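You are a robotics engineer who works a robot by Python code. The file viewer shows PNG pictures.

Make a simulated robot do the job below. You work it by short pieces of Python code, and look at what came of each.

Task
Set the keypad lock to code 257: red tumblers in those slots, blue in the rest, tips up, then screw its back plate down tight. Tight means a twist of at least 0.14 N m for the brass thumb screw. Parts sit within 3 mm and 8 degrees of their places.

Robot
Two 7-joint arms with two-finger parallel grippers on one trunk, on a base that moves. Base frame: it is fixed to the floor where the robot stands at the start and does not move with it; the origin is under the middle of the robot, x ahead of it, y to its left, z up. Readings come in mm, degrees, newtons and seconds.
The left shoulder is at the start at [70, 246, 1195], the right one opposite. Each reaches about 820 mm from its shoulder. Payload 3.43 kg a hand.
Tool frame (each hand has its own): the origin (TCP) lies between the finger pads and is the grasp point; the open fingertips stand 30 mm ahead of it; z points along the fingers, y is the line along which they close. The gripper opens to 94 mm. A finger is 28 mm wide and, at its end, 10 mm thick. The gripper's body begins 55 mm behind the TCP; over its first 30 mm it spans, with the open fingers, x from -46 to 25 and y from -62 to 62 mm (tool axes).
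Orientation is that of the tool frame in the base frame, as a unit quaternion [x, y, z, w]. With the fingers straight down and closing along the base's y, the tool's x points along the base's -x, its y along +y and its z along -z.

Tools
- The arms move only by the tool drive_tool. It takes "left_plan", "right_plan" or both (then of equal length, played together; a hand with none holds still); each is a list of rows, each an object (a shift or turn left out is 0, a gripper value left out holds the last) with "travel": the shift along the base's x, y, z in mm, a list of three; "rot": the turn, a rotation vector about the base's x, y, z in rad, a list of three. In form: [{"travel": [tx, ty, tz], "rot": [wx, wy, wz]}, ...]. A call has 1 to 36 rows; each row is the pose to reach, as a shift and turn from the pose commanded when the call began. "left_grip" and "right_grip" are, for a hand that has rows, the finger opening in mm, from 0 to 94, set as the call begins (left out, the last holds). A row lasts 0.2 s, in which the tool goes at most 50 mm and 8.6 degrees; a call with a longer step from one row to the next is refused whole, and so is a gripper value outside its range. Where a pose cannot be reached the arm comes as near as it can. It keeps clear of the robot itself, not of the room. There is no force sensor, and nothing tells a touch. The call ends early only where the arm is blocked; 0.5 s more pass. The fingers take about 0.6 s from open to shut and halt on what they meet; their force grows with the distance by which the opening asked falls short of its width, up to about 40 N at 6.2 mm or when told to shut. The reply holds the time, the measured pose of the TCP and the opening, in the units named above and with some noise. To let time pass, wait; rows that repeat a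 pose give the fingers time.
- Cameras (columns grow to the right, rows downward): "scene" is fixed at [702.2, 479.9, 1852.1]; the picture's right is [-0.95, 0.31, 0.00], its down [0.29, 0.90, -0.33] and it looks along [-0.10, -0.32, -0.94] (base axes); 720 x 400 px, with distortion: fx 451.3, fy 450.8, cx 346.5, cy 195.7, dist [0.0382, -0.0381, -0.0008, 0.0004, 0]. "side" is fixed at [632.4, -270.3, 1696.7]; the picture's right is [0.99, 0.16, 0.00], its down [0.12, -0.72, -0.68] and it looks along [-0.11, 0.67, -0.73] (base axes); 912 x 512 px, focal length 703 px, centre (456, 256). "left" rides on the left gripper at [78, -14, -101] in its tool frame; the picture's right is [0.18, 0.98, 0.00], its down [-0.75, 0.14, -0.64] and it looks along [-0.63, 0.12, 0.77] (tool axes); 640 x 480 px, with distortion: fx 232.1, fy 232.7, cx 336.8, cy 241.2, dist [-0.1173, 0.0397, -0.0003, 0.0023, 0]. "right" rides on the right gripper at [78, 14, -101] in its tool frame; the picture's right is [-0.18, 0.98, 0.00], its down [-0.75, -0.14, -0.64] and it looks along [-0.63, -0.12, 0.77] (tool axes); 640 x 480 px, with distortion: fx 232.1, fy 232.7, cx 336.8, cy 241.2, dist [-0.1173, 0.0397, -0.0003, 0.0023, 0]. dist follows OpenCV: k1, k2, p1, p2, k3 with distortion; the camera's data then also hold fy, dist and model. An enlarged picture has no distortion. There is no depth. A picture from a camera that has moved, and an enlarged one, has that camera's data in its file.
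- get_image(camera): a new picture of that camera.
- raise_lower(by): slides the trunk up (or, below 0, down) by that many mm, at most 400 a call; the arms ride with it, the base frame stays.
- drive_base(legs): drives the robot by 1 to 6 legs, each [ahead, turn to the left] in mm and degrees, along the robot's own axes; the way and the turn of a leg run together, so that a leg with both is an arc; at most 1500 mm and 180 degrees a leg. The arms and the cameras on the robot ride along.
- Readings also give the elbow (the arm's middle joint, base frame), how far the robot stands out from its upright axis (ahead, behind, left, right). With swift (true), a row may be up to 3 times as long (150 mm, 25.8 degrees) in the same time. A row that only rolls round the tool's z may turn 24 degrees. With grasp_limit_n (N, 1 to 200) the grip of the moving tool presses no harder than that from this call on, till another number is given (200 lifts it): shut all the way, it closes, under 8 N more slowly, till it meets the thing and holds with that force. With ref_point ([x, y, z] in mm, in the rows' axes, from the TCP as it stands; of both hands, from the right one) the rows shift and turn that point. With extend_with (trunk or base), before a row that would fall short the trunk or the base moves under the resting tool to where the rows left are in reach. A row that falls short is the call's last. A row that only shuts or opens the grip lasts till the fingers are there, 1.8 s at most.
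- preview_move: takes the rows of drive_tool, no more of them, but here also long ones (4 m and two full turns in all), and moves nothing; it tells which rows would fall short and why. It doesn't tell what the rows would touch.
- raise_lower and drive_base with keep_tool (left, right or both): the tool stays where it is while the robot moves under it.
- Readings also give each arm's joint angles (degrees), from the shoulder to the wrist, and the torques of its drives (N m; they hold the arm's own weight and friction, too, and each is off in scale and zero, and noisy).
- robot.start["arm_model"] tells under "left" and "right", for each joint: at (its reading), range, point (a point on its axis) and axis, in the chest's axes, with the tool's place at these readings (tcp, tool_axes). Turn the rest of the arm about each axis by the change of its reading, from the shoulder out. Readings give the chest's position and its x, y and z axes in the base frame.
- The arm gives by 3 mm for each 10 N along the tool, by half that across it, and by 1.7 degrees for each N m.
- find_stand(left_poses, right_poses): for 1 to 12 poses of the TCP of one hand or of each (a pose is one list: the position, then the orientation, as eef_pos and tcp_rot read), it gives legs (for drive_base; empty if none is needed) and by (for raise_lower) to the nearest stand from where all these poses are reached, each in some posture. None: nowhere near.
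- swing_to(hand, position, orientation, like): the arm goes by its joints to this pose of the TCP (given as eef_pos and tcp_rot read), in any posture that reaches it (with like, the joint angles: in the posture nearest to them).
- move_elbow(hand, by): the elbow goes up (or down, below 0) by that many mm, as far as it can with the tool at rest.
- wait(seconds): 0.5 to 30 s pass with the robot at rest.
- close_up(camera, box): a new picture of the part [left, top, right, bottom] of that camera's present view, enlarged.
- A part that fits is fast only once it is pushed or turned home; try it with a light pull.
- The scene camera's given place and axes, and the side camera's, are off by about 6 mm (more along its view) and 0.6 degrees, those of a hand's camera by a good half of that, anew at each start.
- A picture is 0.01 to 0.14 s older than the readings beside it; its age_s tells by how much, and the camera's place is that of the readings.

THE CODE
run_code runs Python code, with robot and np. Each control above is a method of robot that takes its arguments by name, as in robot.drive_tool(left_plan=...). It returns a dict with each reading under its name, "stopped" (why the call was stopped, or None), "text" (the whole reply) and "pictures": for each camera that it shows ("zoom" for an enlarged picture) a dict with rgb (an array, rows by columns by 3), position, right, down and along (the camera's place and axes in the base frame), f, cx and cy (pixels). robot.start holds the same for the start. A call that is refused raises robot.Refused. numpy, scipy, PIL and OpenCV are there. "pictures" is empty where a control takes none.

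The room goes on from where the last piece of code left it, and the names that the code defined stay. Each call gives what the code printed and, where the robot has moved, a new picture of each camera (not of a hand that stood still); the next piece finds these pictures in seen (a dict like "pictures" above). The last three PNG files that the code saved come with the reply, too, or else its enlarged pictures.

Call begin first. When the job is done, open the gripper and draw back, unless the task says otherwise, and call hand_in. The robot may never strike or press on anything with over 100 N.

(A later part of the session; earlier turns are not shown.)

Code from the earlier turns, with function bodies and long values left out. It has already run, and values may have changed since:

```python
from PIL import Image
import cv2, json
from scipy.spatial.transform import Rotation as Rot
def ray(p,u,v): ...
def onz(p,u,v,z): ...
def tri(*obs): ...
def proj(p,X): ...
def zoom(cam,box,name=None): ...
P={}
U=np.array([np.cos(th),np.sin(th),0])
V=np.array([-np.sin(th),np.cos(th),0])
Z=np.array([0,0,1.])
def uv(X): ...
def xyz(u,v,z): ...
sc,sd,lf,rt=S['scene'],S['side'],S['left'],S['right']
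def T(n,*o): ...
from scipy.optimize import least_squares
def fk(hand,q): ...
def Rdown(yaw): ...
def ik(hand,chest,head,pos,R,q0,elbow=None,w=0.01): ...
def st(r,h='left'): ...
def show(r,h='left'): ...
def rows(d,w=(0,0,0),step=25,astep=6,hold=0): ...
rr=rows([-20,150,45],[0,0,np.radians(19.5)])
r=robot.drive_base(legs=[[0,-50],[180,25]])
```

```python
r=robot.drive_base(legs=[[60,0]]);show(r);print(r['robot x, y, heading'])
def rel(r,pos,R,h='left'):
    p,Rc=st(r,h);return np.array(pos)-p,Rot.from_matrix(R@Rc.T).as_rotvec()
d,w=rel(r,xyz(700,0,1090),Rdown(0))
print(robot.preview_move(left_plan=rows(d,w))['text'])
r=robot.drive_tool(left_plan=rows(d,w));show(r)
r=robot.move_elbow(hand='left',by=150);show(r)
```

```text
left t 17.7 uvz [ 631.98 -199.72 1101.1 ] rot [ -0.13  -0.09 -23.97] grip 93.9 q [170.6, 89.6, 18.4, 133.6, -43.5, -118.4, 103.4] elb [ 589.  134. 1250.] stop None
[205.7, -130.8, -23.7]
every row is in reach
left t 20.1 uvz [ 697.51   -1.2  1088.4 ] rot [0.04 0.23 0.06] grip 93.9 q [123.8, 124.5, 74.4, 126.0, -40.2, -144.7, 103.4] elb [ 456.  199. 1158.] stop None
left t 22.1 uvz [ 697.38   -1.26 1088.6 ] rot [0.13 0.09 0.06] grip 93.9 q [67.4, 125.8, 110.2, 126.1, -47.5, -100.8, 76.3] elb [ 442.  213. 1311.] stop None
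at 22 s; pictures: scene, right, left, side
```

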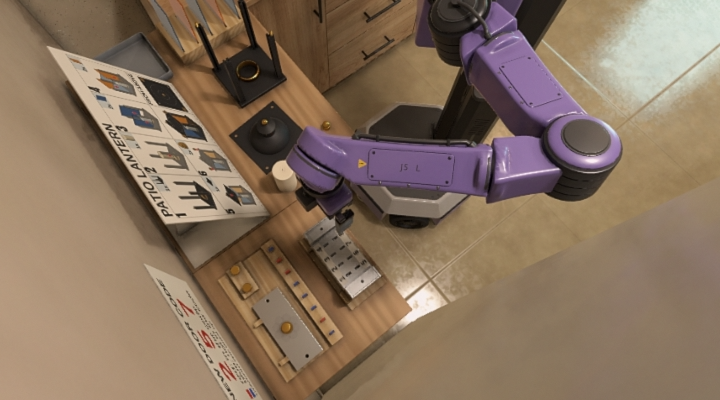

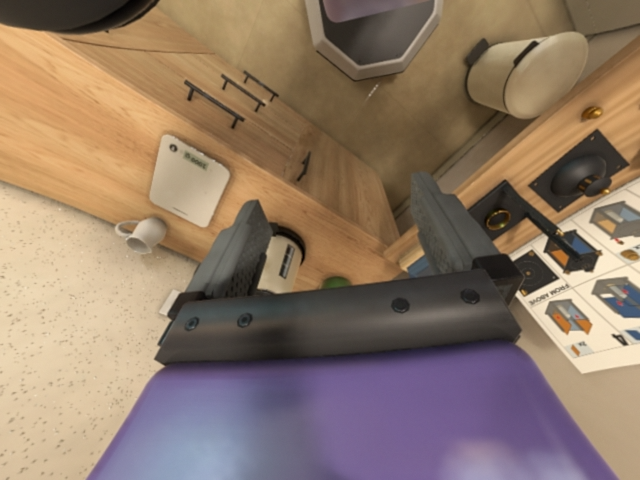

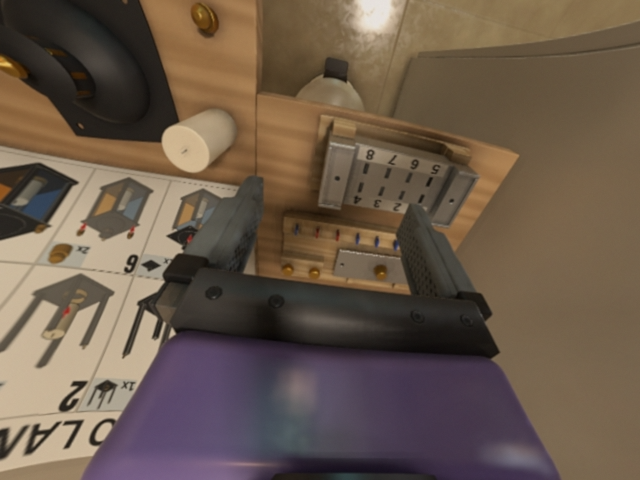

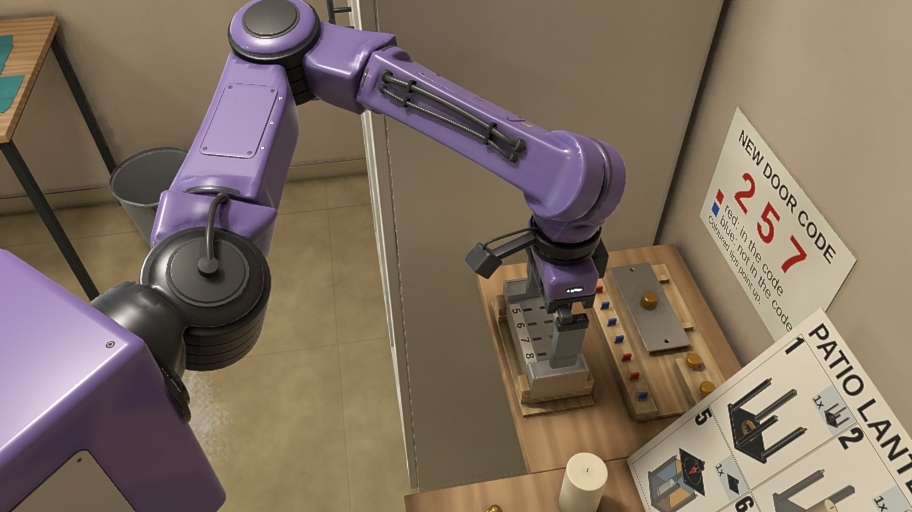

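```python
L=seen['left']
print('cupboard floor',uv(onz(L,413,56,0)),uv(onz(L,393,115,0)))
T('corner',(L,413,56),(lf,363,105),(rt,435,72))
r=robot.move_elbow(hand='left',by=70);show(r)
chest=np.array(r['chest position']);head=r['robot x, y, heading'][2];q0=np.array(r['left_joint angles'])
print(chest,head)
for tgt in [(715,129,1000),(819,168,965),(819,168,1030),(883,106,1000),(900,-47,965),(715,-3,1000)]:
    for el in (xyz(500,400,1250),xyz(500,200,1400)):
        q,e,pts=ik('left',chest,head,xyz(*tgt),Rdown(0),q0,elbow=el)
        print(tgt,round(e,2),q.round(),uv(pts[3]).round())
```

```text
cupboard floor [550.22 297.01   0.  ] [789.56 287.92   0.  ]
corner [547.18 302.88 -15.68] [2.68, 4.57, 7.18]
left t 23.3 uvz [ 697.18   -1.51 1088.7 ] rot [ 0.11 -0.02 -0.05] grip 93.9 q [46.9, 132.0, 121.0, 126.0, -44.7, -85.0, 66.2] elb [ 442.  188. 1373.] stop None
[ 202.9 -131.2 1243.4] -23.7
(715, 129, 1000) 0.01 [ 84. 132.  83. 112. -62. -94.  51.] [ 401.  229. 1257.]
(715, 129, 1000) 0.0 [ 32. 134. 103. 112. -46. -57.  30.] [ 456.  169. 1400.]
(819, 168, 965) 0.01 [ 91. 113.  75.  81. -61. -91.  38.] [ 495.  202. 1235.]
(819, 168, 965) 0.01 [ 22. 115. 111.  81. -36. -64.  20.] [ 536.  158. 1336.]
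(819, 168, 1030) 0.01 [  89.  115.   87.   83.  -56. -104.   44.] [ 486.  206. 1244.]
(819, 168, 1030) 0.01 [ 26. 121. 114.  83. -34. -73.  24.] [ 514.  162. 1361.]
(883, 106, 1000) 0.03 [100.  99.  73.  70. -59. -99.  45.] [ 555.  162. 1232.]
(883, 106, 1000) 0.02 [  2. 109. 141.  70. -36. -76.  30.] [ 574.  130. 1319.]
(900, -47, 965) 0.04 [ 53.  82. 118.  72. -63. -96.  61.] [ 606.  104. 1214.]
(900, -47, 965) 0.03 [134.  71.  13.  72. -44. -75.  50.] [ 619.   76. 1292.]
(715, -3, 1000) 0.0 [ 88. 119.  82. 122. -65. -97.  76.] [ 465.  214. 1244.]
(715, -3, 1000) 0.0 [ 31. 125. 119. 122. -57. -64.  61.] [ 493.  166. 1377.]
at 23 s; pictures: scene, side
```

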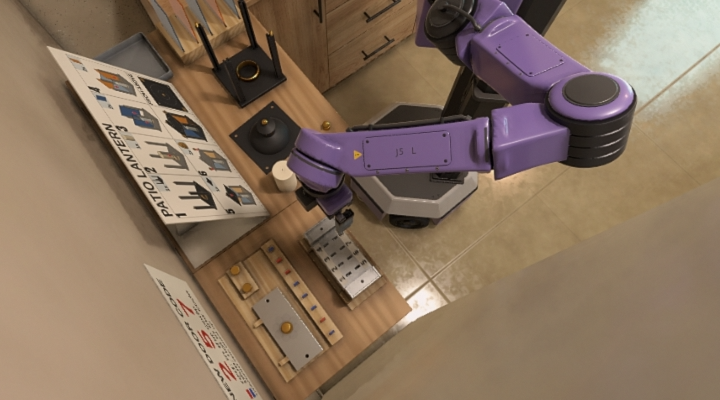

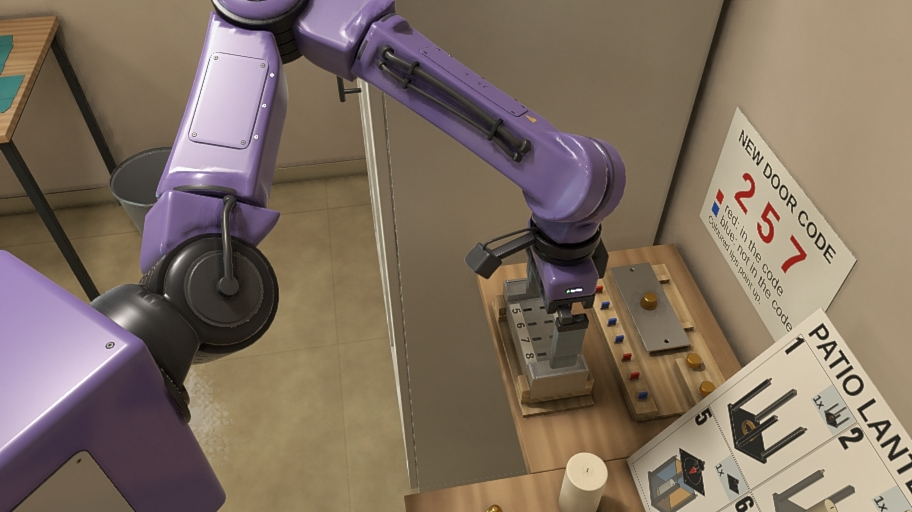

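```python
H='left'
class G: pass
g=G()
def meas(n=1):
    ps=[];Rs=[]
    for i in range(n):
        r=robot.get_image(camera='left') if 0 else robot.wait(seconds=0.5)
        p,R=st(r);ps.append(p);Rs.append(R)
    g.r=r
    return np.mean(ps,0),Rot.from_matrix(Rs).mean().as_matrix(),np.array(ps)
p,R,ps=meas(6);print(uv(ps))
g.p,g.R=p,R   # commanded pose estimate
def go(pos=None,R=None,step=20,astep=6,hold=0,grip=None,lim=None,quiet=False):
    pos=g.p if pos is None else np.array(pos,float);R=g.R if R is None else R
    d=pos-g.p;w=Rot.from_matrix(R@g.R.T).as_rotvec()
    kw={}
    if grip is not None: kw['left_grip']=float(grip)
    if lim is not None: kw['grasp_limit_n']=float(lim)
    r=robot.drive_tool(left_plan=rows(d,w,step,astep,hold),**kw)
    g.p,g.R,g.r=pos,R,r
    if not quiet or r['stopped']: show(r)
    if r['stopped'] or 'out of reach' in r['text'] : print('!!!',r['text'])
    return r
r=go(xyz(700,62,1045),Rdown(0))
print(r['pictures'].keys())
a=robot.get_image(camera='left');print(a['text'],{k:v for k,v in a['pictures']['left'].items() if k!='rgb'})
z=zoom('left',[220,100,460,280],'a.png');print({k:v for k,v in z.items() if k!='rgb'})
```

```text
[[ 697.12   -1.38 1088.7 ]
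 [ 697.16   -1.29 1088.7 ]
 [ 697.16   -1.29 1088.6 ]
 [ 697.16   -1.29 1088.6 ]
 [ 697.16   -1.29 1088.6 ]
 [ 697.16   -1.29 1088.6 ]]
left t 27.7 uvz [ 698.76   62.85 1043.8 ] rot [-0.09  0.13 -0.05] grip 93.9 q [51.7, 134.2, 106.1, 122.2, -51.8, -77.8, 53.5] elb [ 421.  199. 1362.] stop None
dict_keys([])
taken {'position': array([ 569.8,  254.6, 1144.3]), 'right': array([-0.5 ,  0.87, -0.  ]), 'down': array([0.67, 0.38, 0.64]), 'along': array([ 0.56,  0.32, -0.77]), 'f': 232.1, 'cx': 336.8, 'cy': 241.2, 'fy': 232.7, 'dist': array([-0.12,  0.04, -0.  ,  0.  ,  0.  ]), 'model': 'radial', 'age_s': 0.042}
{'position': array([ 569.8,  254.6, 1144.3]), 'right': array([-0.5 ,  0.87, -0.  ]), 'down': array([0.67, 0.38, 0.64]), 'along': array([ 0.56,  0.32, -0.77]), 'f': 579.8, 'cx': 313.0, 'cy': 378.0, 'age_s': 0.042}
at 28 s; pictures: scene, left, side, a.png
```

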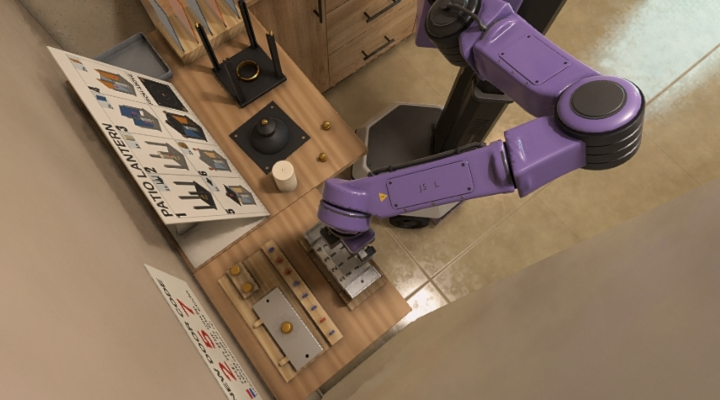

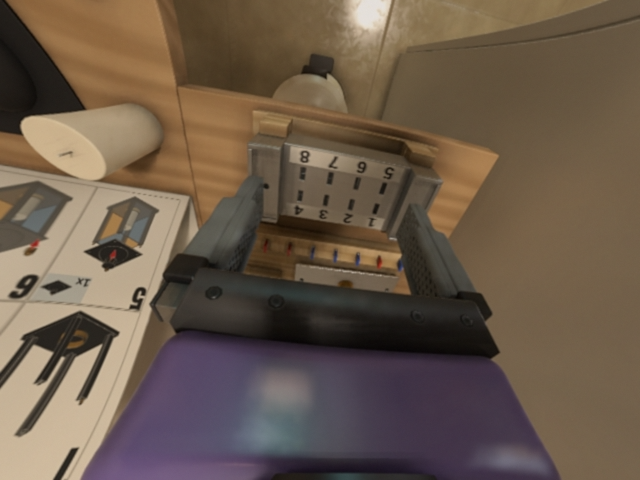

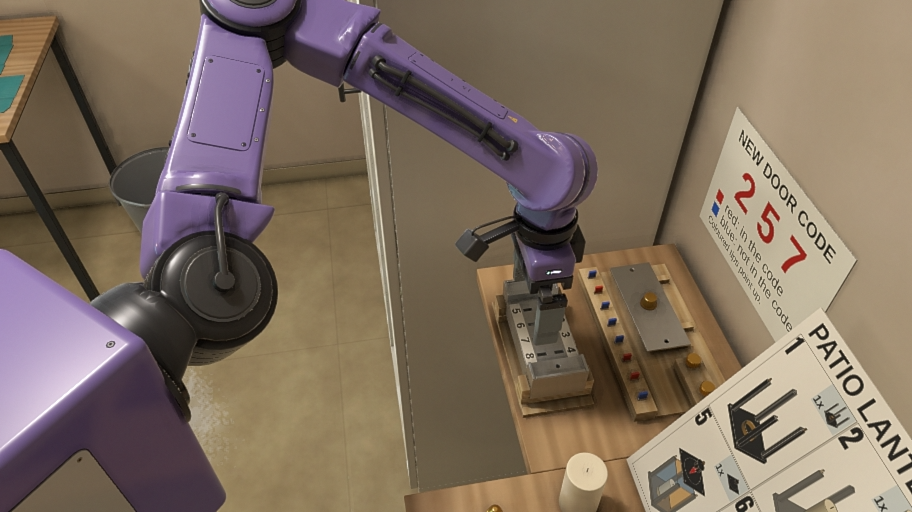

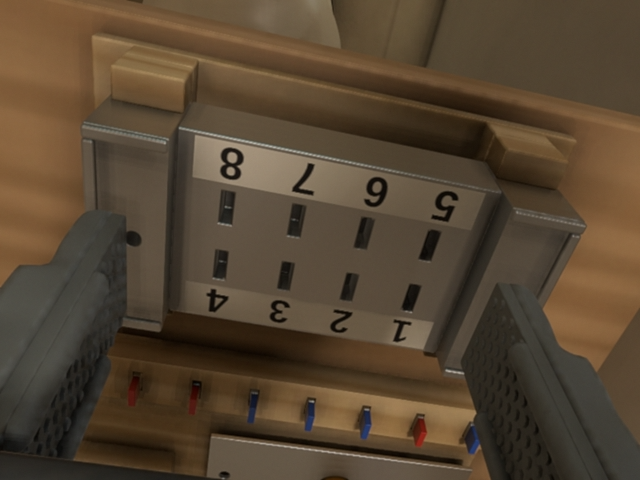

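```python
z1=zoom('left',[290,150,397,230],'a.png')
z2=zoom('left',[280,220,387,290],'b.png')
z3=zoom('side',[580,260,660,345],'c.png')
for n,px in [('s8',(227,208)),('s5',(429,245)),('s4',(220,265)),('s1',(411,298))]:
    print(n,uv(onz(z,*px,962)),uv(P[n]))
```

```text
s8 [705.29  36.17 962.  ] [703.38  25.61 962.73]
s5 [706.01 105.61 962.  ] [703.41  99.74 962.02]
s4 [726.77  35.58 962.  ] [725.98  25.61 962.75]
s1 [727.64 105.64 962.  ] [725.92  99.62 961.94]
at 28 s; pictures: a.png, b.png, c.png
```

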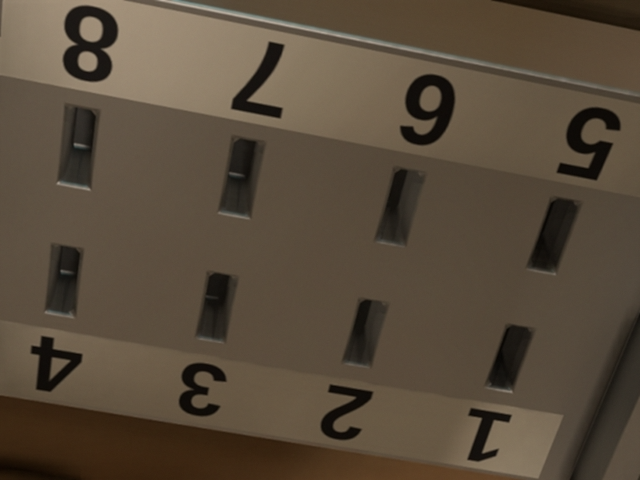

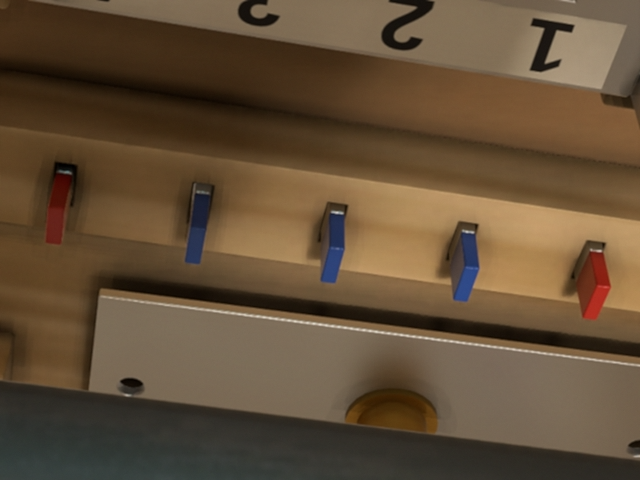

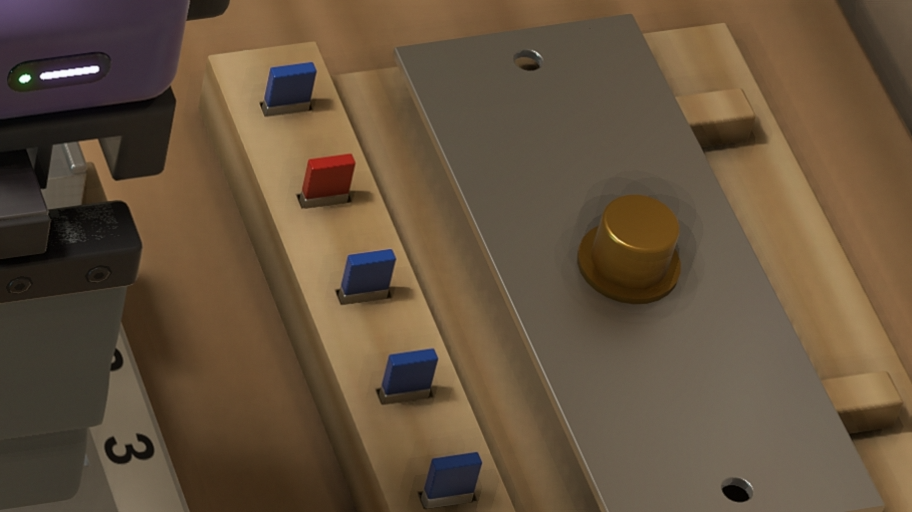

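```python
def snap(X,half=55,cam='left',name=None,asp=0.75):
    """enlarged picture about world point X"""
    base=robot.get_image(camera=cam);pb=base['pictures'][cam]
    c=proj(pb,X)[0];Hh,W=pb['rgb'].shape[:2]
    if cam!='left': asp=Hh/W
    l=int(np.clip(c[0]-half,0,W-2*half));t=int(np.clip(c[1]-half*asp,0,Hh-2*half*asp))
    r=robot.close_up(camera=cam,box=[l,t,l+2*half,t+int(2*half*asp)]);p=r['pictures']['zoom']
    p['tcp'],p['R']=st(base);p['grip']=base['left_grip_width']
    if name: Image.fromarray(p['rgb']).save(name)
    return p
LC=xyz(720,68,949)
views=[]
for yaw,off,zz,side in [(0,15,1030,0),(0,50,1015,10),(0,-20,1060,-20),(40,15,1040,0),(85,25,1045,0),(-40,15,1040,0),(-90,25,1045,0),(0,15,1090,25)]:
    R=Rdown(yaw);pos=LC-R[:,0]*off+R[:,1]*side;pos[2]=zz
    go(pos,R,astep=8,hold=1)
    views.append(snap(LC,half=80))
def sheet(ps,name,cols=3,w=480):
    ims=[Image.fromarray(p['rgb'] if isinstance(p,dict) else p) for p in ps];h=int(w*ims[0].height/ims[0].width)
    S_=Image.new('RGB',(w*min(cols,len(ims)),h*((len(ims)+cols-1)//cols)))
    for i,im in enumerate(ims): S_.paste(im.resize((w,h),Image.LANCZOS),(w*(i%cols),h*(i//cols)))
    S_.save(name)
sheet(views,'a.png')
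```

```text
left t 28.8 uvz [ 734.48   66.65 1028.2 ] rot [-0.11  0.02  0.08] grip 93.9 q [50.5, 126.9, 106.0, 113.6, -52.6, -78.0, 52.0] elb [ 456.  198. 1344.] stop None
Traceback (most recent call last):
  File "code14", line 17, in <module>
    views.append(snap(LC,half=80))
                 ~~~~^^^^^^^^^^^^
  File "code14", line 9, in snap
    p['tcp'],p['R']=st(base);p['grip']=base['left_grip_width']
                    ~~^^^^^^
  File "code7", line 4, in st
    return np.array(r[h+'_eef_pos']),Rot.from_quat(r[h+'_tcp_rot']).as_matrix()
                    ~^^^^^^^^^^^^^^
KeyError: 'left_eef_pos'
at 29 s; pictures: scene, left, side, 043_zoom.png
```

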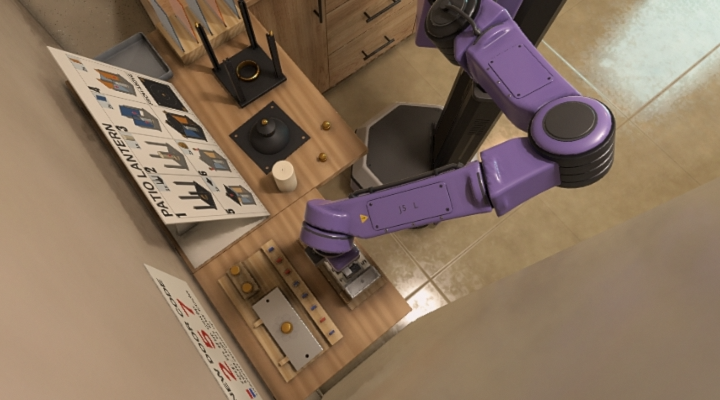

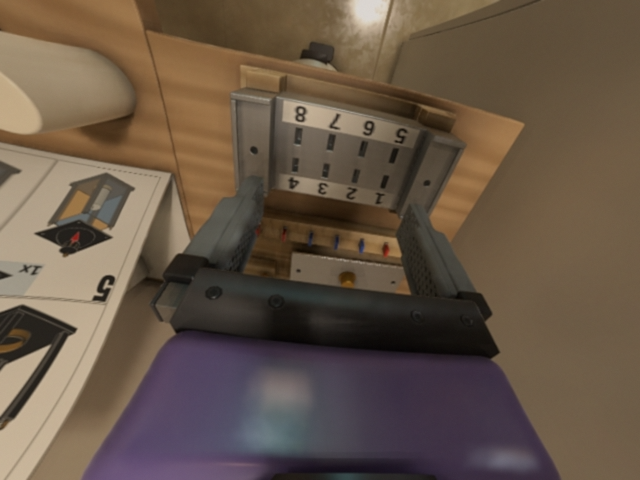

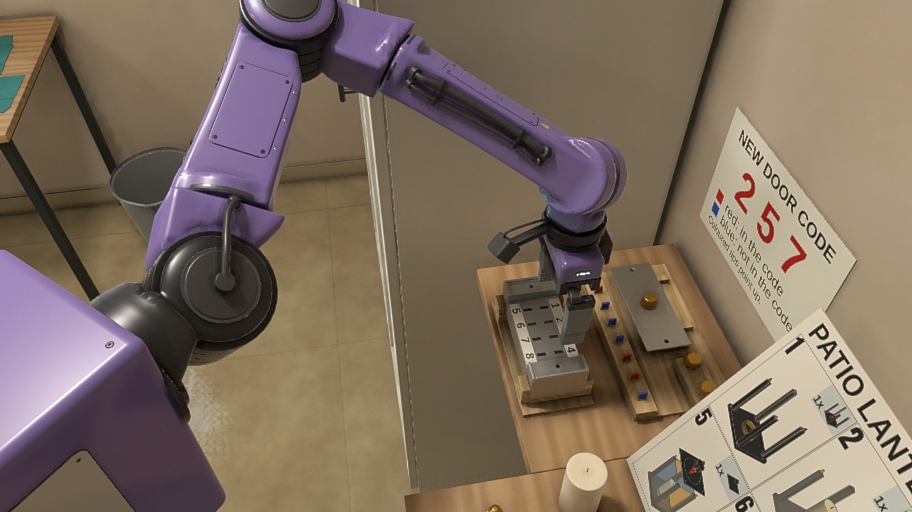

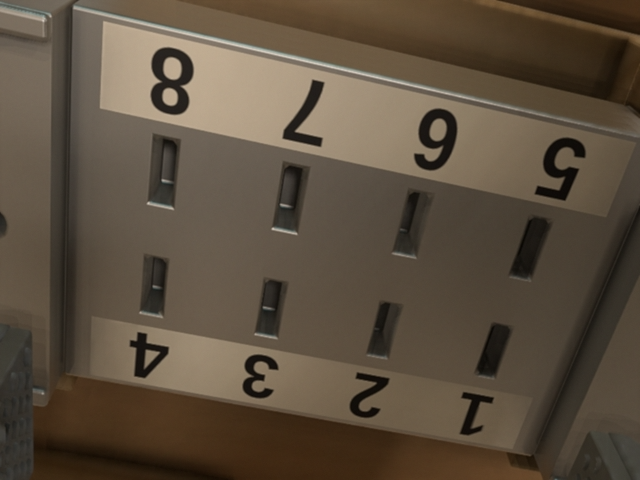

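```python
def snap(X,half=55,cam='left',name=None,asp=0.75):
    base=robot.get_image(camera=cam);pb=base['pictures'][cam]
    c=proj(pb,X)[0];Hh,W=pb['rgb'].shape[:2]
    if cam!='left': asp=Hh/W
    l=int(np.clip(c[0]-half,0,W-2*half));t=int(np.clip(c[1]-half*asp,0,Hh-2*half*asp))
    r=robot.close_up(camera=cam,box=[l,t,l+2*half,t+int(2*half*asp)]);p=r['pictures']['zoom']
    p['tcp'],p['R']=st(g.r);p['grip']=g.r['left_grip_width'];p['full']=pb
    if name: Image.fromarray(p['rgb']).save(name)
    return p
def sheet(ps,name,cols=3,w=480):
    ims=[Image.fromarray(p['rgb'] if isinstance(p,dict) else p) for p in ps];h=int(w*ims[0].height/ims[0].width)
    S_=Image.new('RGB',(w*min(cols,len(ims)),h*((len(ims)+cols-1)//cols)))
    for i,im in enumerate(ims): S_.paste(im.resize((w,h),Image.LANCZOS),(w*(i%cols),h*(i//cols)))
    S_.save(name)
views=[]
for yaw,off,zz,side in [(0,15,1030,0),(0,50,1015,10),(0,-10,1060,-20),(40,15,1040,0),(85,35,1045,0),(-40,15,1040,0),(-90,35,1045,0),(0,15,1080,25)]:
    R=Rdown(yaw);pos=LC-R[:,0]*off+R[:,1]*side;pos[2]=zz
    go(pos,R,astep=8,hold=1);g.r=robot.wait(seconds=0.5)
    views.append(snap(LC,half=80))
sheet(views,'a.png')
def Cm(p): return np.stack([p['right'],p['down'],p['along']],1)
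for p in views: print(p['R'].T@(p['position']-p['tcp']),Rot.from_matrix(p['R'].T@Cm(p)).as_rotvec(degrees=True))
```

```text
left t 29.3 uvz [ 734.83   66.74 1028.  ] rot [-0.11  0.02  0.08] grip 93.9 q [50.5, 127.0, 106.0, 113.6, -52.7, -78.0, 52.0] elb [ 453.  200. 1347.] stop None
left t 30.9 uvz [ 771.25   77.92 1015.9 ] rot [-0.11  0.02  0.08] grip 93.9 q [49.9, 120.6, 106.1, 104.5, -52.4, -79.2, 49.4] elb [ 483.  193. 1329.] stop None
left t 33.1 uvz [ 711.64   48.   1056.2 ] rot [-0.13 -0.09  0.08] grip 93.9 q [50.8, 132.0, 110.3, 120.9, -49.6, -81.2, 56.7] elb [ 433.  195. 1360.] stop None
left t 35.2 uvz [ 734.9    79.23 1038.4 ] rot [-0.46  0.08 40.09] grip 93.9 q [42.4, 131.0, 109.8, 113.4, -47.7, -72.9, 85.9] elb [ 450.  183. 1374.] stop None
left t 37.4 uvz [ 725.42  103.7  1045.5 ] rot [-0.39 -0.06 85.29] grip 93.9 q [32.7, 137.1, 110.2, 113.3, -41.0, -64.8, 119.8] elb [ 446.  165. 1411.] stop None
left t 41.6 uvz [ 734.24   60.58 1041.  ] rot [ -0.42   0.31 -40.12] grip 93.9 q [58.3, 126.2, 104.5, 114.7, -52.6, -85.7, 16.8] elb [ 449.  209. 1327.] stop None
left t 44.2 uvz [ 723.53   34.24 1046.1 ] rot [ -0.21   0.29 -89.96] grip 93.9 q [66.9, 124.5, 101.9, 119.0, -54.3, -92.9, -24.1] elb [ 448.  215. 1306.] stop None
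left t 47.7 uvz [ 737.49   94.33 1080.9 ] rot [-0.45  0.08 -0.05] grip 93.9 q [49.8, 132.6, 111.0, 111.0, -43.5, -85.0, 47.7] elb [ 431.  196. 1366.] stop None
[  76.88  -12.13 -100.65] [-33.18 -27.56  76.03]
[  76.85  -12.35 -101.45] [-33.24 -27.56  75.95]
[  77.73  -13.63 -100.55] [-33.25 -27.61  76.07]
[  78.79  -13.55 -101.5 ] [-33.2  -27.67  75.98]
[  77.32  -15.47 -100.15] [-33.18 -27.67  76.14]
[  78.46  -14.8  -100.98] [-33.42 -27.57  75.98]
[  78.8   -14.64 -100.04] [-33.24 -27.67  76.04]
[ 78.19 -13.41 -99.39] [-33.26 -27.5   75.88]
at 48 s; pictures: scene, left, side, a.png
```

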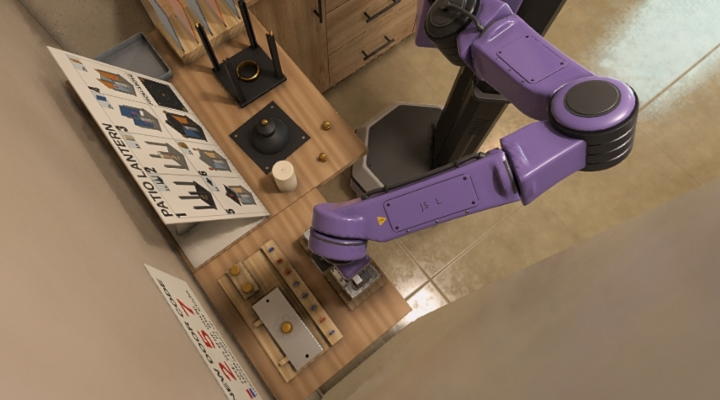

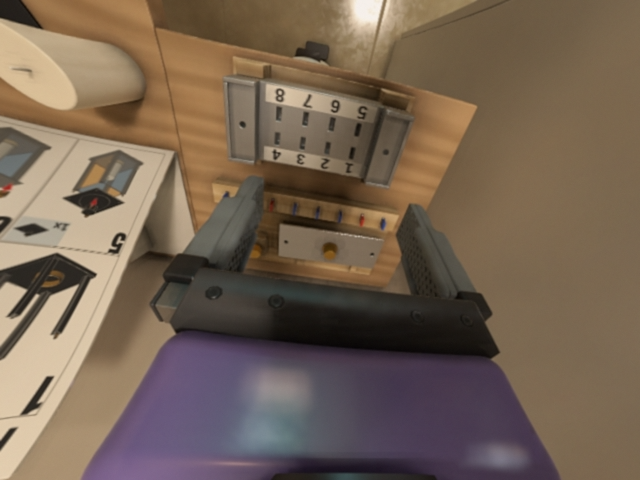

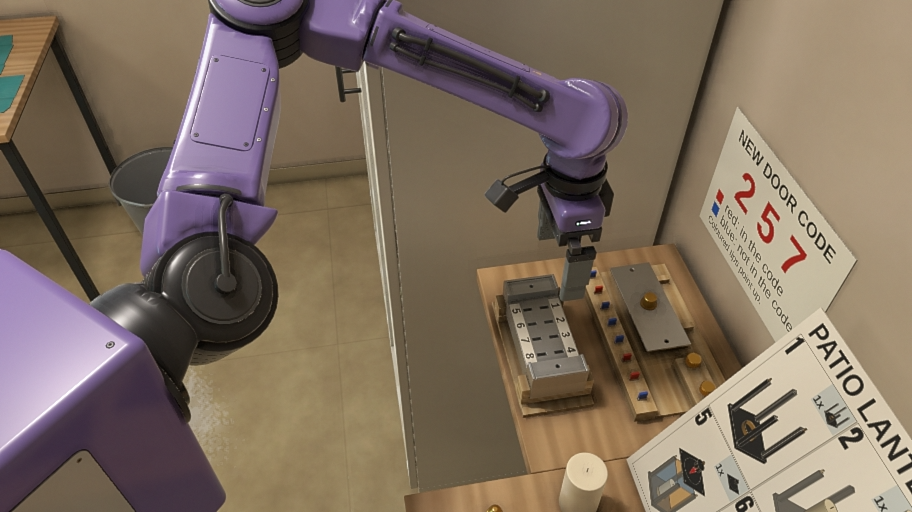

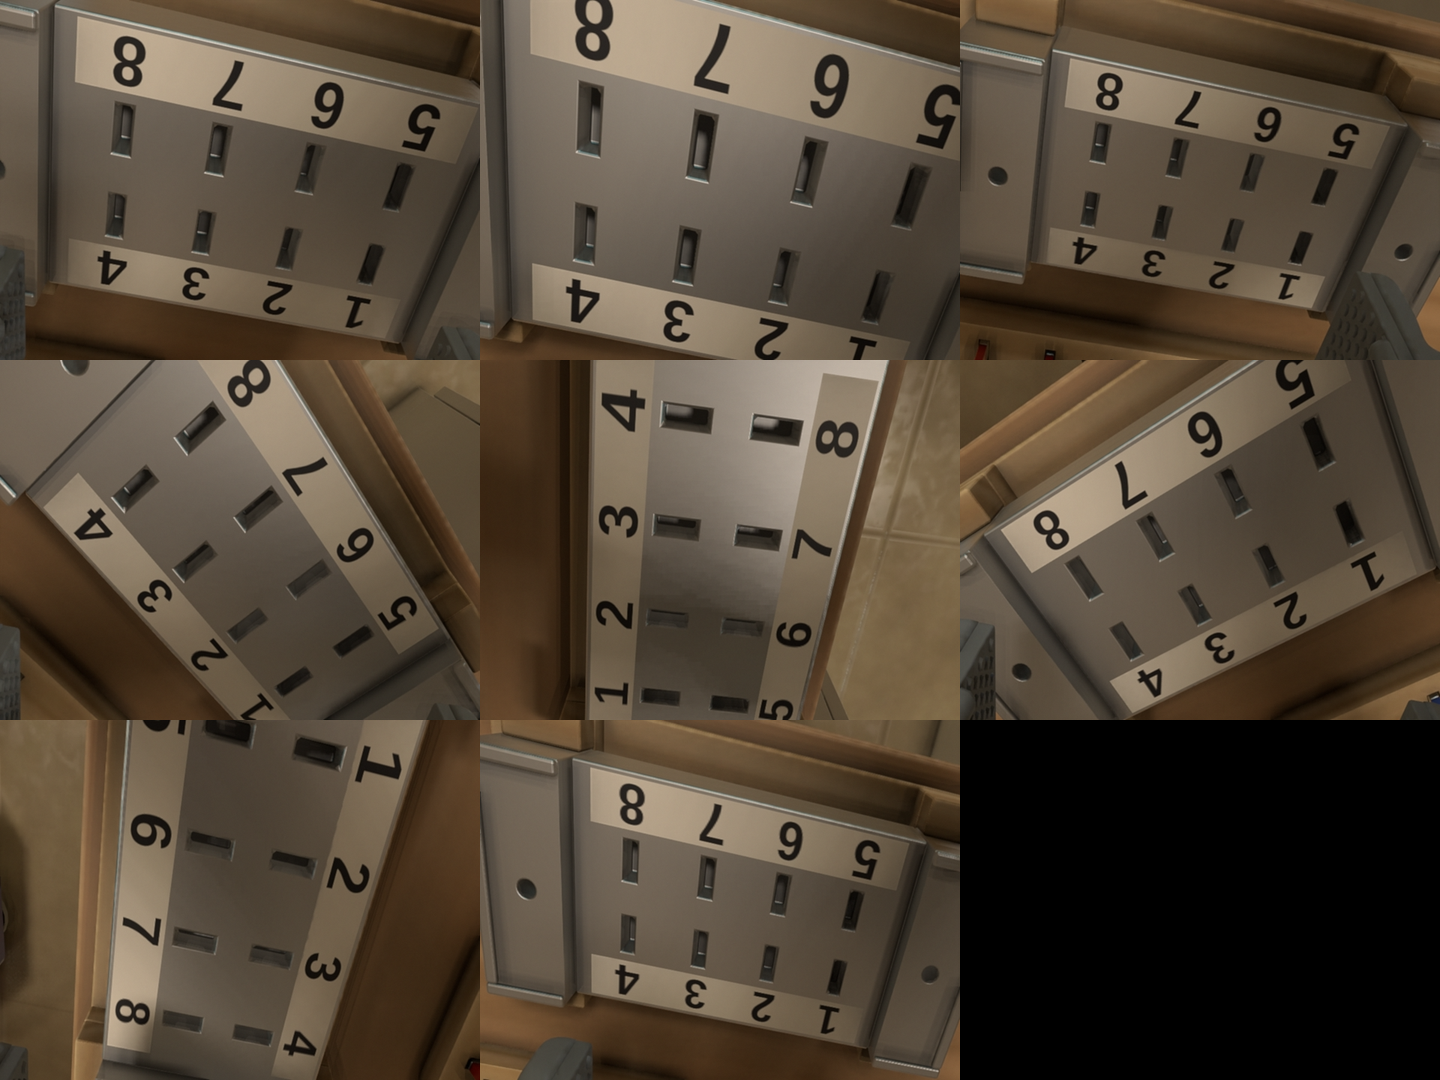

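```python
def rect(p,c,z,su,sv,res=0.1):
    """top-down map: columns = +u, rows = -v"""
    us=c[0]+np.arange(-su,su,res);vs=c[1]-np.arange(-sv,sv,res)
    uu,vv=np.meshgrid(us,vs);X=uu[...,None]*U+vv[...,None]*V+z*Z
    cc=(X-p['position'])@Cm(p)
    mx=(cc[...,0]/cc[...,2]*p['f']+p['cx']).astype(np.float32);my=(cc[...,1]/cc[...,2]*p['f']+p['cy']).astype(np.float32)
    return cv2.remap(p['rgb'],mx,my,cv2.INTER_CUBIC)
maps=[rect(p,(720,68),949,45,60,0.1) for p in views]
sheet(maps,'a.png',cols=4,w=400)
Image.fromarray(maps[0]).save('b.png')
```

```text
at 48 s; pictures: a.png, b.png
```

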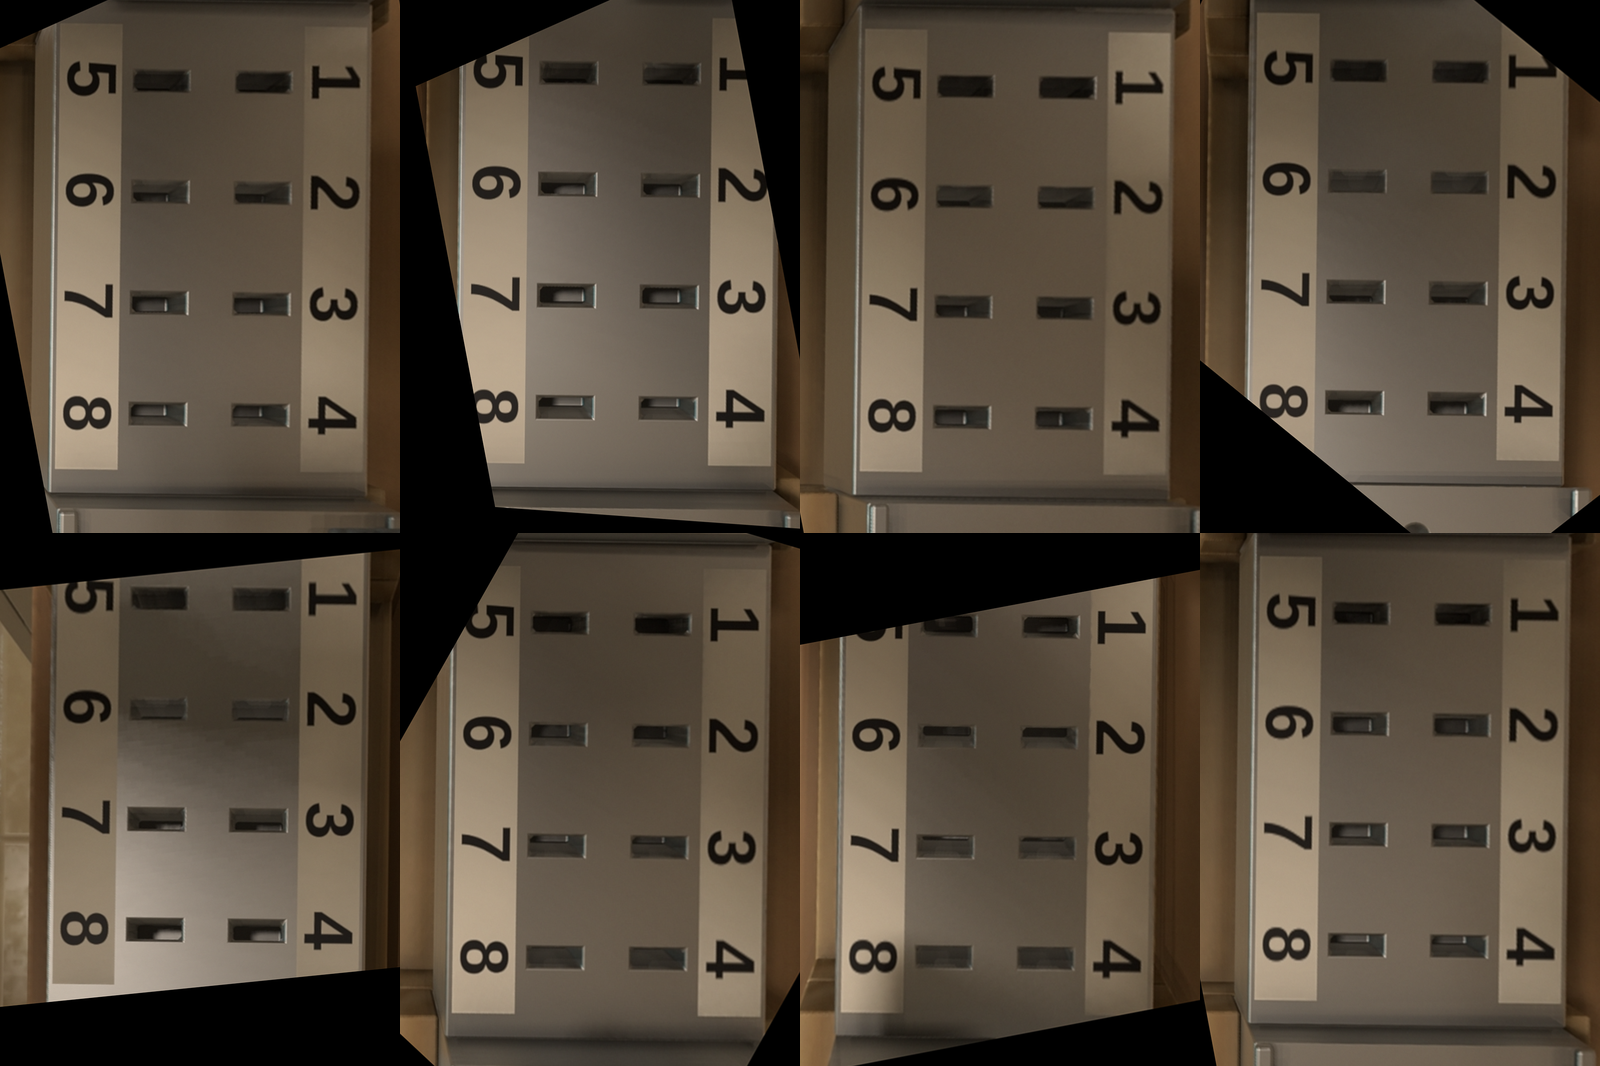

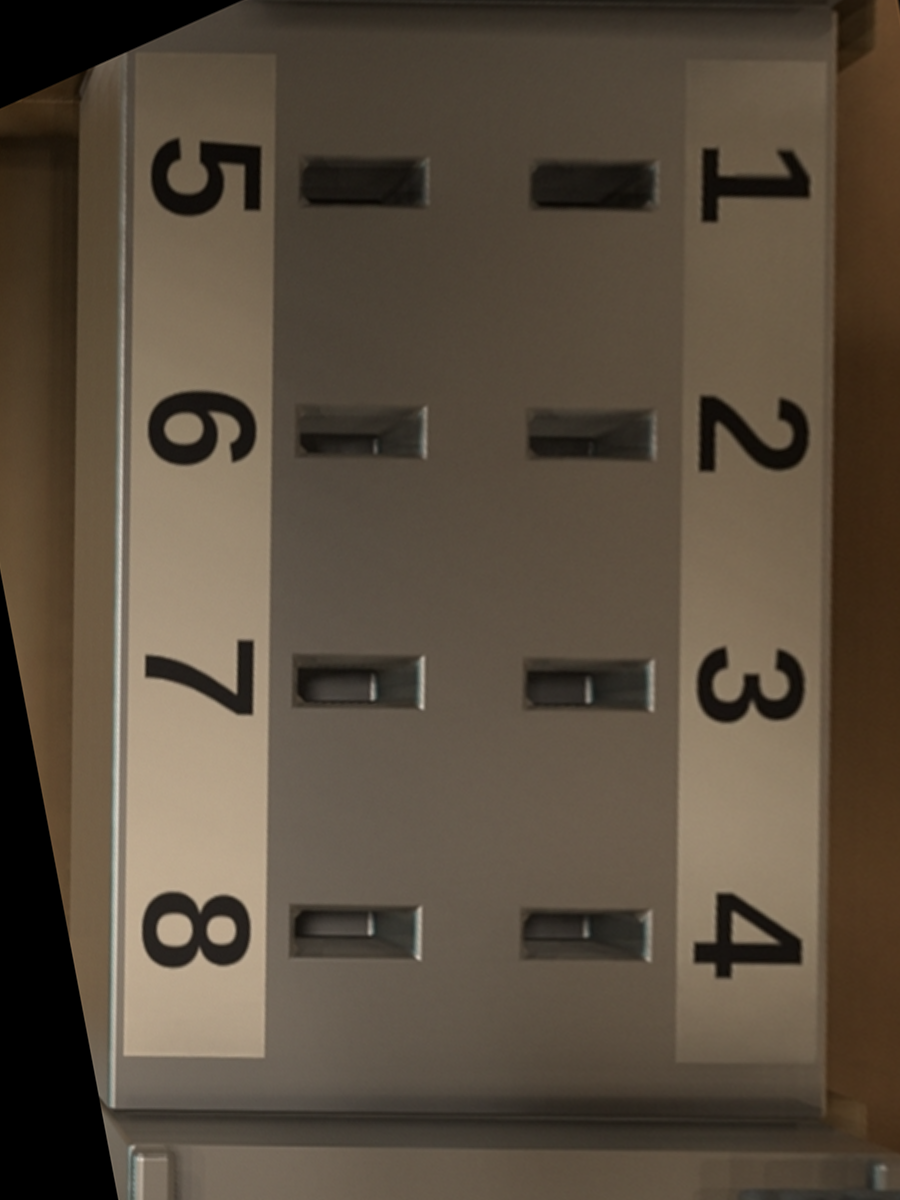

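```python
dig={1:(755,185),2:(752,435),3:(750,685),4:(748,935),5:(205,177),6:(202,427),7:(199,677),8:(196,929)}
ref=cv2.cvtColor(maps[0],cv2.COLOR_RGB2GRAY).astype(np.float32)
TP={k:ref[y-52:y+53,x-62:x+63].copy() for k,(x,y) in dig.items()}
def subpix(res):
    _,mv,_,(x,y)=cv2.minMaxLoc(res)
    if 0<x<res.shape[1]-1 and 0<y<res.shape[0]-1:
        dx=(res[y,x-1]-res[y,x+1])/(2*(res[y,x-1]-2*res[y,x]+res[y,x+1]));dy=(res[y-1,x]-res[y+1,x])/(2*(res[y-1,x]-2*res[y,x]+res[y+1,x]))
        return x+dx,y+dy,mv
    return x,y,0
def digits(p,thr=0.93,sr=60):
    m=cv2.cvtColor(rect(p,(720,68),949,45,60,0.1),cv2.COLOR_RGB2GRAY).astype(np.float32)
    m=cv2.copyMakeBorder(m,sr,sr,sr,sr,cv2.BORDER_CONSTANT,value=0)
    out={}
    for k,(x,y) in dig.items():
        w=m[y-52:y+53+2*sr,x-62:x+63+2*sr]
        a,b,s=subpix(cv2.matchTemplate(w,TP[k],cv2.TM_CCOEFF_NORMED))
        if s>thr:
            X=xyz(675+(x+a-sr)*0.1,128-(y+b-sr)*0.1,949);out[k]=proj(p,X)[0]
    return out
obs=[digits(p) for p in views];print([list(o) for o in obs])
D0={k:np.array([675+x*0.1,128-y*0.1,949.]) for k,(x,y) in dig.items()}
def toX(a): return a[0]*U+a[1]*V+a[2]*Z
def pnp(p,o,D):
    K=np.array([[p['f'],0,p['cx']],[0,p['f'],p['cy']],[0,0,1.]])
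    Xs=np.array([toX(D[k]) for k in o]);xs=np.array([o[k] for k in o])
    def f(x):
        C=Rot.from_rotvec(x[3:]).as_matrix()@Cm(p);c=(Xs-p['position']-x[:3])@C
        return (c[:,:2]/c[:,2:]*p['f']+[p['cx'],p['cy']]-xs).ravel()
    s=least_squares(f,np.zeros(6),x_scale=[1,1,1,.01,.01,.01]);return s.x,np.sqrt(np.mean(s.fun**2))
for p,o in zip(views,obs):
    x,e=pnp(p,o,D0);print(uv(x[:3]),uv(np.degrees(x[3:])),round(e,2))
```

```text
[[1, 2, 3, 4, 5, 6, 7, 8], [3, 4, 6, 7], [1, 2, 3, 4, 5, 6, 7, 8], [2, 3, 4, 5, 6, 7], [1, 2, 3, 4, 6, 7, 8], [1, 2, 3, 4, 6, 7, 8], [1, 2, 3, 4, 6, 7, 8], [1, 2, 3, 4, 5, 6, 7, 8]]
[0. 0. 0.] [-0.  0. -0.] 0.0
[-1.31 -1.55 -0.63] [-0.01  0.07 -0.06] 0.04
[-1.09  0.21  1.61] [0.09 0.11 0.08] 0.05
[ 1.76 -3.08  0.51] [0.11 0.29 0.09] 0.05
[ 3.09 -4.64  0.53] [0.19 0.64 0.08] 0.16
[-0.08  2.74 -1.26] [-0.19 -0.23  0.07] 0.05
[1.56 3.88 0.31] [-0.33 -0.43  0.11] 0.09
[-0.02  0.31  0.99] [-0.13  0.    0.02] 0.05
at 48 s; pictures: none, as the robot has not moved
```

```python
M0=Rot.from_matrix([p['R'].T@Cm(p) for p in views]).mean().as_matrix()
m0=np.array([78.,-14,-101])
cmds=[]
for yaw,off,zz,side in [(0,15,1030,0),(0,50,1015,10),(0,-10,1060,-20),(40,15,1040,0),(85,35,1045,0),(-40,15,1040,0),(-90,35,1045,0),(0,15,1080,25)]:
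    R=Rdown(yaw);pos=LC-R[:,0]*off+R[:,1]*side;pos[2]=zz;cmds.append(pos)
def toolpose(p):
    R=Cm(p)@M0.T;u_,_,vt=np.linalg.svd(R);R=u_@vt
    return p['position']-R@m0,R
def BA(src,sp=0.5,sr=0.05):
    n=len(views)
    def f(x):
        dm=x[:3];dr=Rot.from_rotvec(np.radians(x[3:6])).as_matrix();D=x[6:22].reshape(8,2);zz=x[22];e=[]
        for i,(p,o) in enumerate(zip(views,obs)):
            t,R=toolpose(p)
            if src=='tcp': t=p['tcp']
            if src=='cmd': t=cmds[i]
            if src=='avg': t=(t+p['tcp'])/2
            y=x[23+6*i:29+6*i];t=t+y[:3];R=Rot.from_rotvec(np.radians(y[3:])).as_matrix()@R
            Xs=np.array([toX([*D[k-1],zz]) for k in o]);xs=np.array([o[k] for k in o])
            c=(Xs-t-R@(m0+dm))@(R@dr@M0)
            e+=list((c[:,:2]/c[:,2:]*p['f']+[p['cx'],p['cy']]-xs).ravel()/0.1)+list(y[:3]/sp)+list(y[3:]/sr)
        return np.array(e+[dm[2]/0.01])
    x0=np.concatenate([np.zeros(6),np.array([D0[k][:2] for k in range(1,9)]).ravel(),[949],np.zeros(6*n)])
    s=least_squares(f,x0);x=s.x
    print(src,'cost',round(s.cost,1),'dm',x[:3],'dr',x[3:6],'z',x[22].round(2));Y=x[23:].reshape(n,6);print(np.c_[uv(Y[:,:3]),uv(Y[:,3:])]);print(x[6:22].reshape(8,2).T)
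    return x
sol={s:BA(s) for s in ['cam','tcp','cmd']}
```

```text
cam cost 27.2 dm [ 2.96 -1.4  -0.  ] dr [-0.25 -0.1  -1.26] z 950.03
[[ 0.76  0.14 -0.35  0.01 -0.03 -0.03]
 [-1.11 -0.76 -0.84  0.    0.01 -0.09]
 [-0.08  0.25  0.75  0.01  0.02  0.04]
 [ 1.16 -0.13 -0.04  0.01 -0.03  0.01]
 [-1.11  0.14  0.51  0.    0.03 -0.02]
 [ 0.15  0.32 -1.11 -0.01  0.01  0.05]
 [ 0.14  0.42  0.54  0.03  0.01  0.03]
 [ 0.09 -0.38  0.53 -0.01 -0.    0.01]]
[[746.93 747.11 747.39 747.67 692.19 692.4  692.62 692.84]
 [110.73  85.85  60.99  36.18 110.31  85.44  60.61  35.6 ]]
tcp cost 25.9 dm [ 3.36 -1.64  0.  ] dr [-0.25 -0.09 -0.95] z 949.47
[[ 1.51  1.42 -0.47  0.02 -0.04 -0.02]
 [-0.06  0.28 -0.16  0.01  0.   -0.09]
 [-0.27  0.06  0.78  0.01  0.02  0.04]
 [-0.15 -1.01  0.85 -0.   -0.01  0.01]
 [ 0.02 -0.22  0.06  0.    0.01 -0.03]
 [-0.32 -0.52 -0.59 -0.02  0.01  0.05]
 [-0.44 -0.01  0.05  0.02  0.02  0.03]
 [-0.3   0.   -0.53  0.    0.01  0.01]]
[[747.03 747.08 747.22 747.37 692.02 692.1  692.17 692.26]
 [109.73  84.74  59.75  34.82 109.62  84.63  59.67  34.53]]
cmd cost 42.5 dm [ 3.61 -1.72 -0.  ] dr [-0.24 -0.08 -0.96] z 951.93
[[-0.4  -0.51 -1.79  0.   -0.02 -0.03]
 [-0.71 -0.63  1.19 -0.    0.02 -0.09]
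 [-0.71 -0.61 -2.19 -0.01  0.04  0.04]
 [ 0.91  0.47 -0.19  0.02 -0.02  0.01]
 [-0.57  0.45  0.84  0.01  0.02 -0.02]
 [ 0.52  0.14  0.83 -0.02  0.    0.05]
 [ 0.55  0.3   0.83  0.02  0.    0.03]
 [ 0.41  0.38  0.48  0.01 -0.    0.01]]
[[743.94 743.99 744.13 744.29 689.48 689.57 689.65 689.74]
 [108.33  83.58  58.85  34.17 108.21  83.46  58.76  33.88]]
at 48 s; pictures: none, as the robot has not moved
```

```python
go(xyz(780,68,1040),Rdown(0))
fv=[]
for w in [94,60,30,10,0]:
    go(grip=w,hold=3,quiet=True)
    base=robot.get_image(camera='left')
    ps=[]
    for s in ([-1,1] if w>35 else [0]):
        t,R=toolpose(base['pictures']['left'])
        p=snap(t+R@np.array([3,s*w/2,22]),half=54);p['w']=g.r['left_grip_width'];p['s']=s;fv.append(p)
    print(g.r['left_grip_width'])
sheet(fv[:4],'a.png',cols=2,w=640);sheet(fv[4:],'b.png',cols=2,w=640)
t,R=toolpose(fv[-1])
sp=snap(t+xyz(0,0,-10),half=76,cam='side',name='c.png')
```

```text
left t 49.6 uvz [ 783.3    71.21 1042.6 ] rot [-0.32  0.17 -0.05] grip 93.9 q [46.3, 120.6, 112.7, 102.5, -48.0, -83.1, 50.2] elb [ 487.  185. 1340.] stop None
93.9
60.0
30.4
9.9
0.1
at 55 s; pictures: scene, left, side, a.png, b.png, c.png
```

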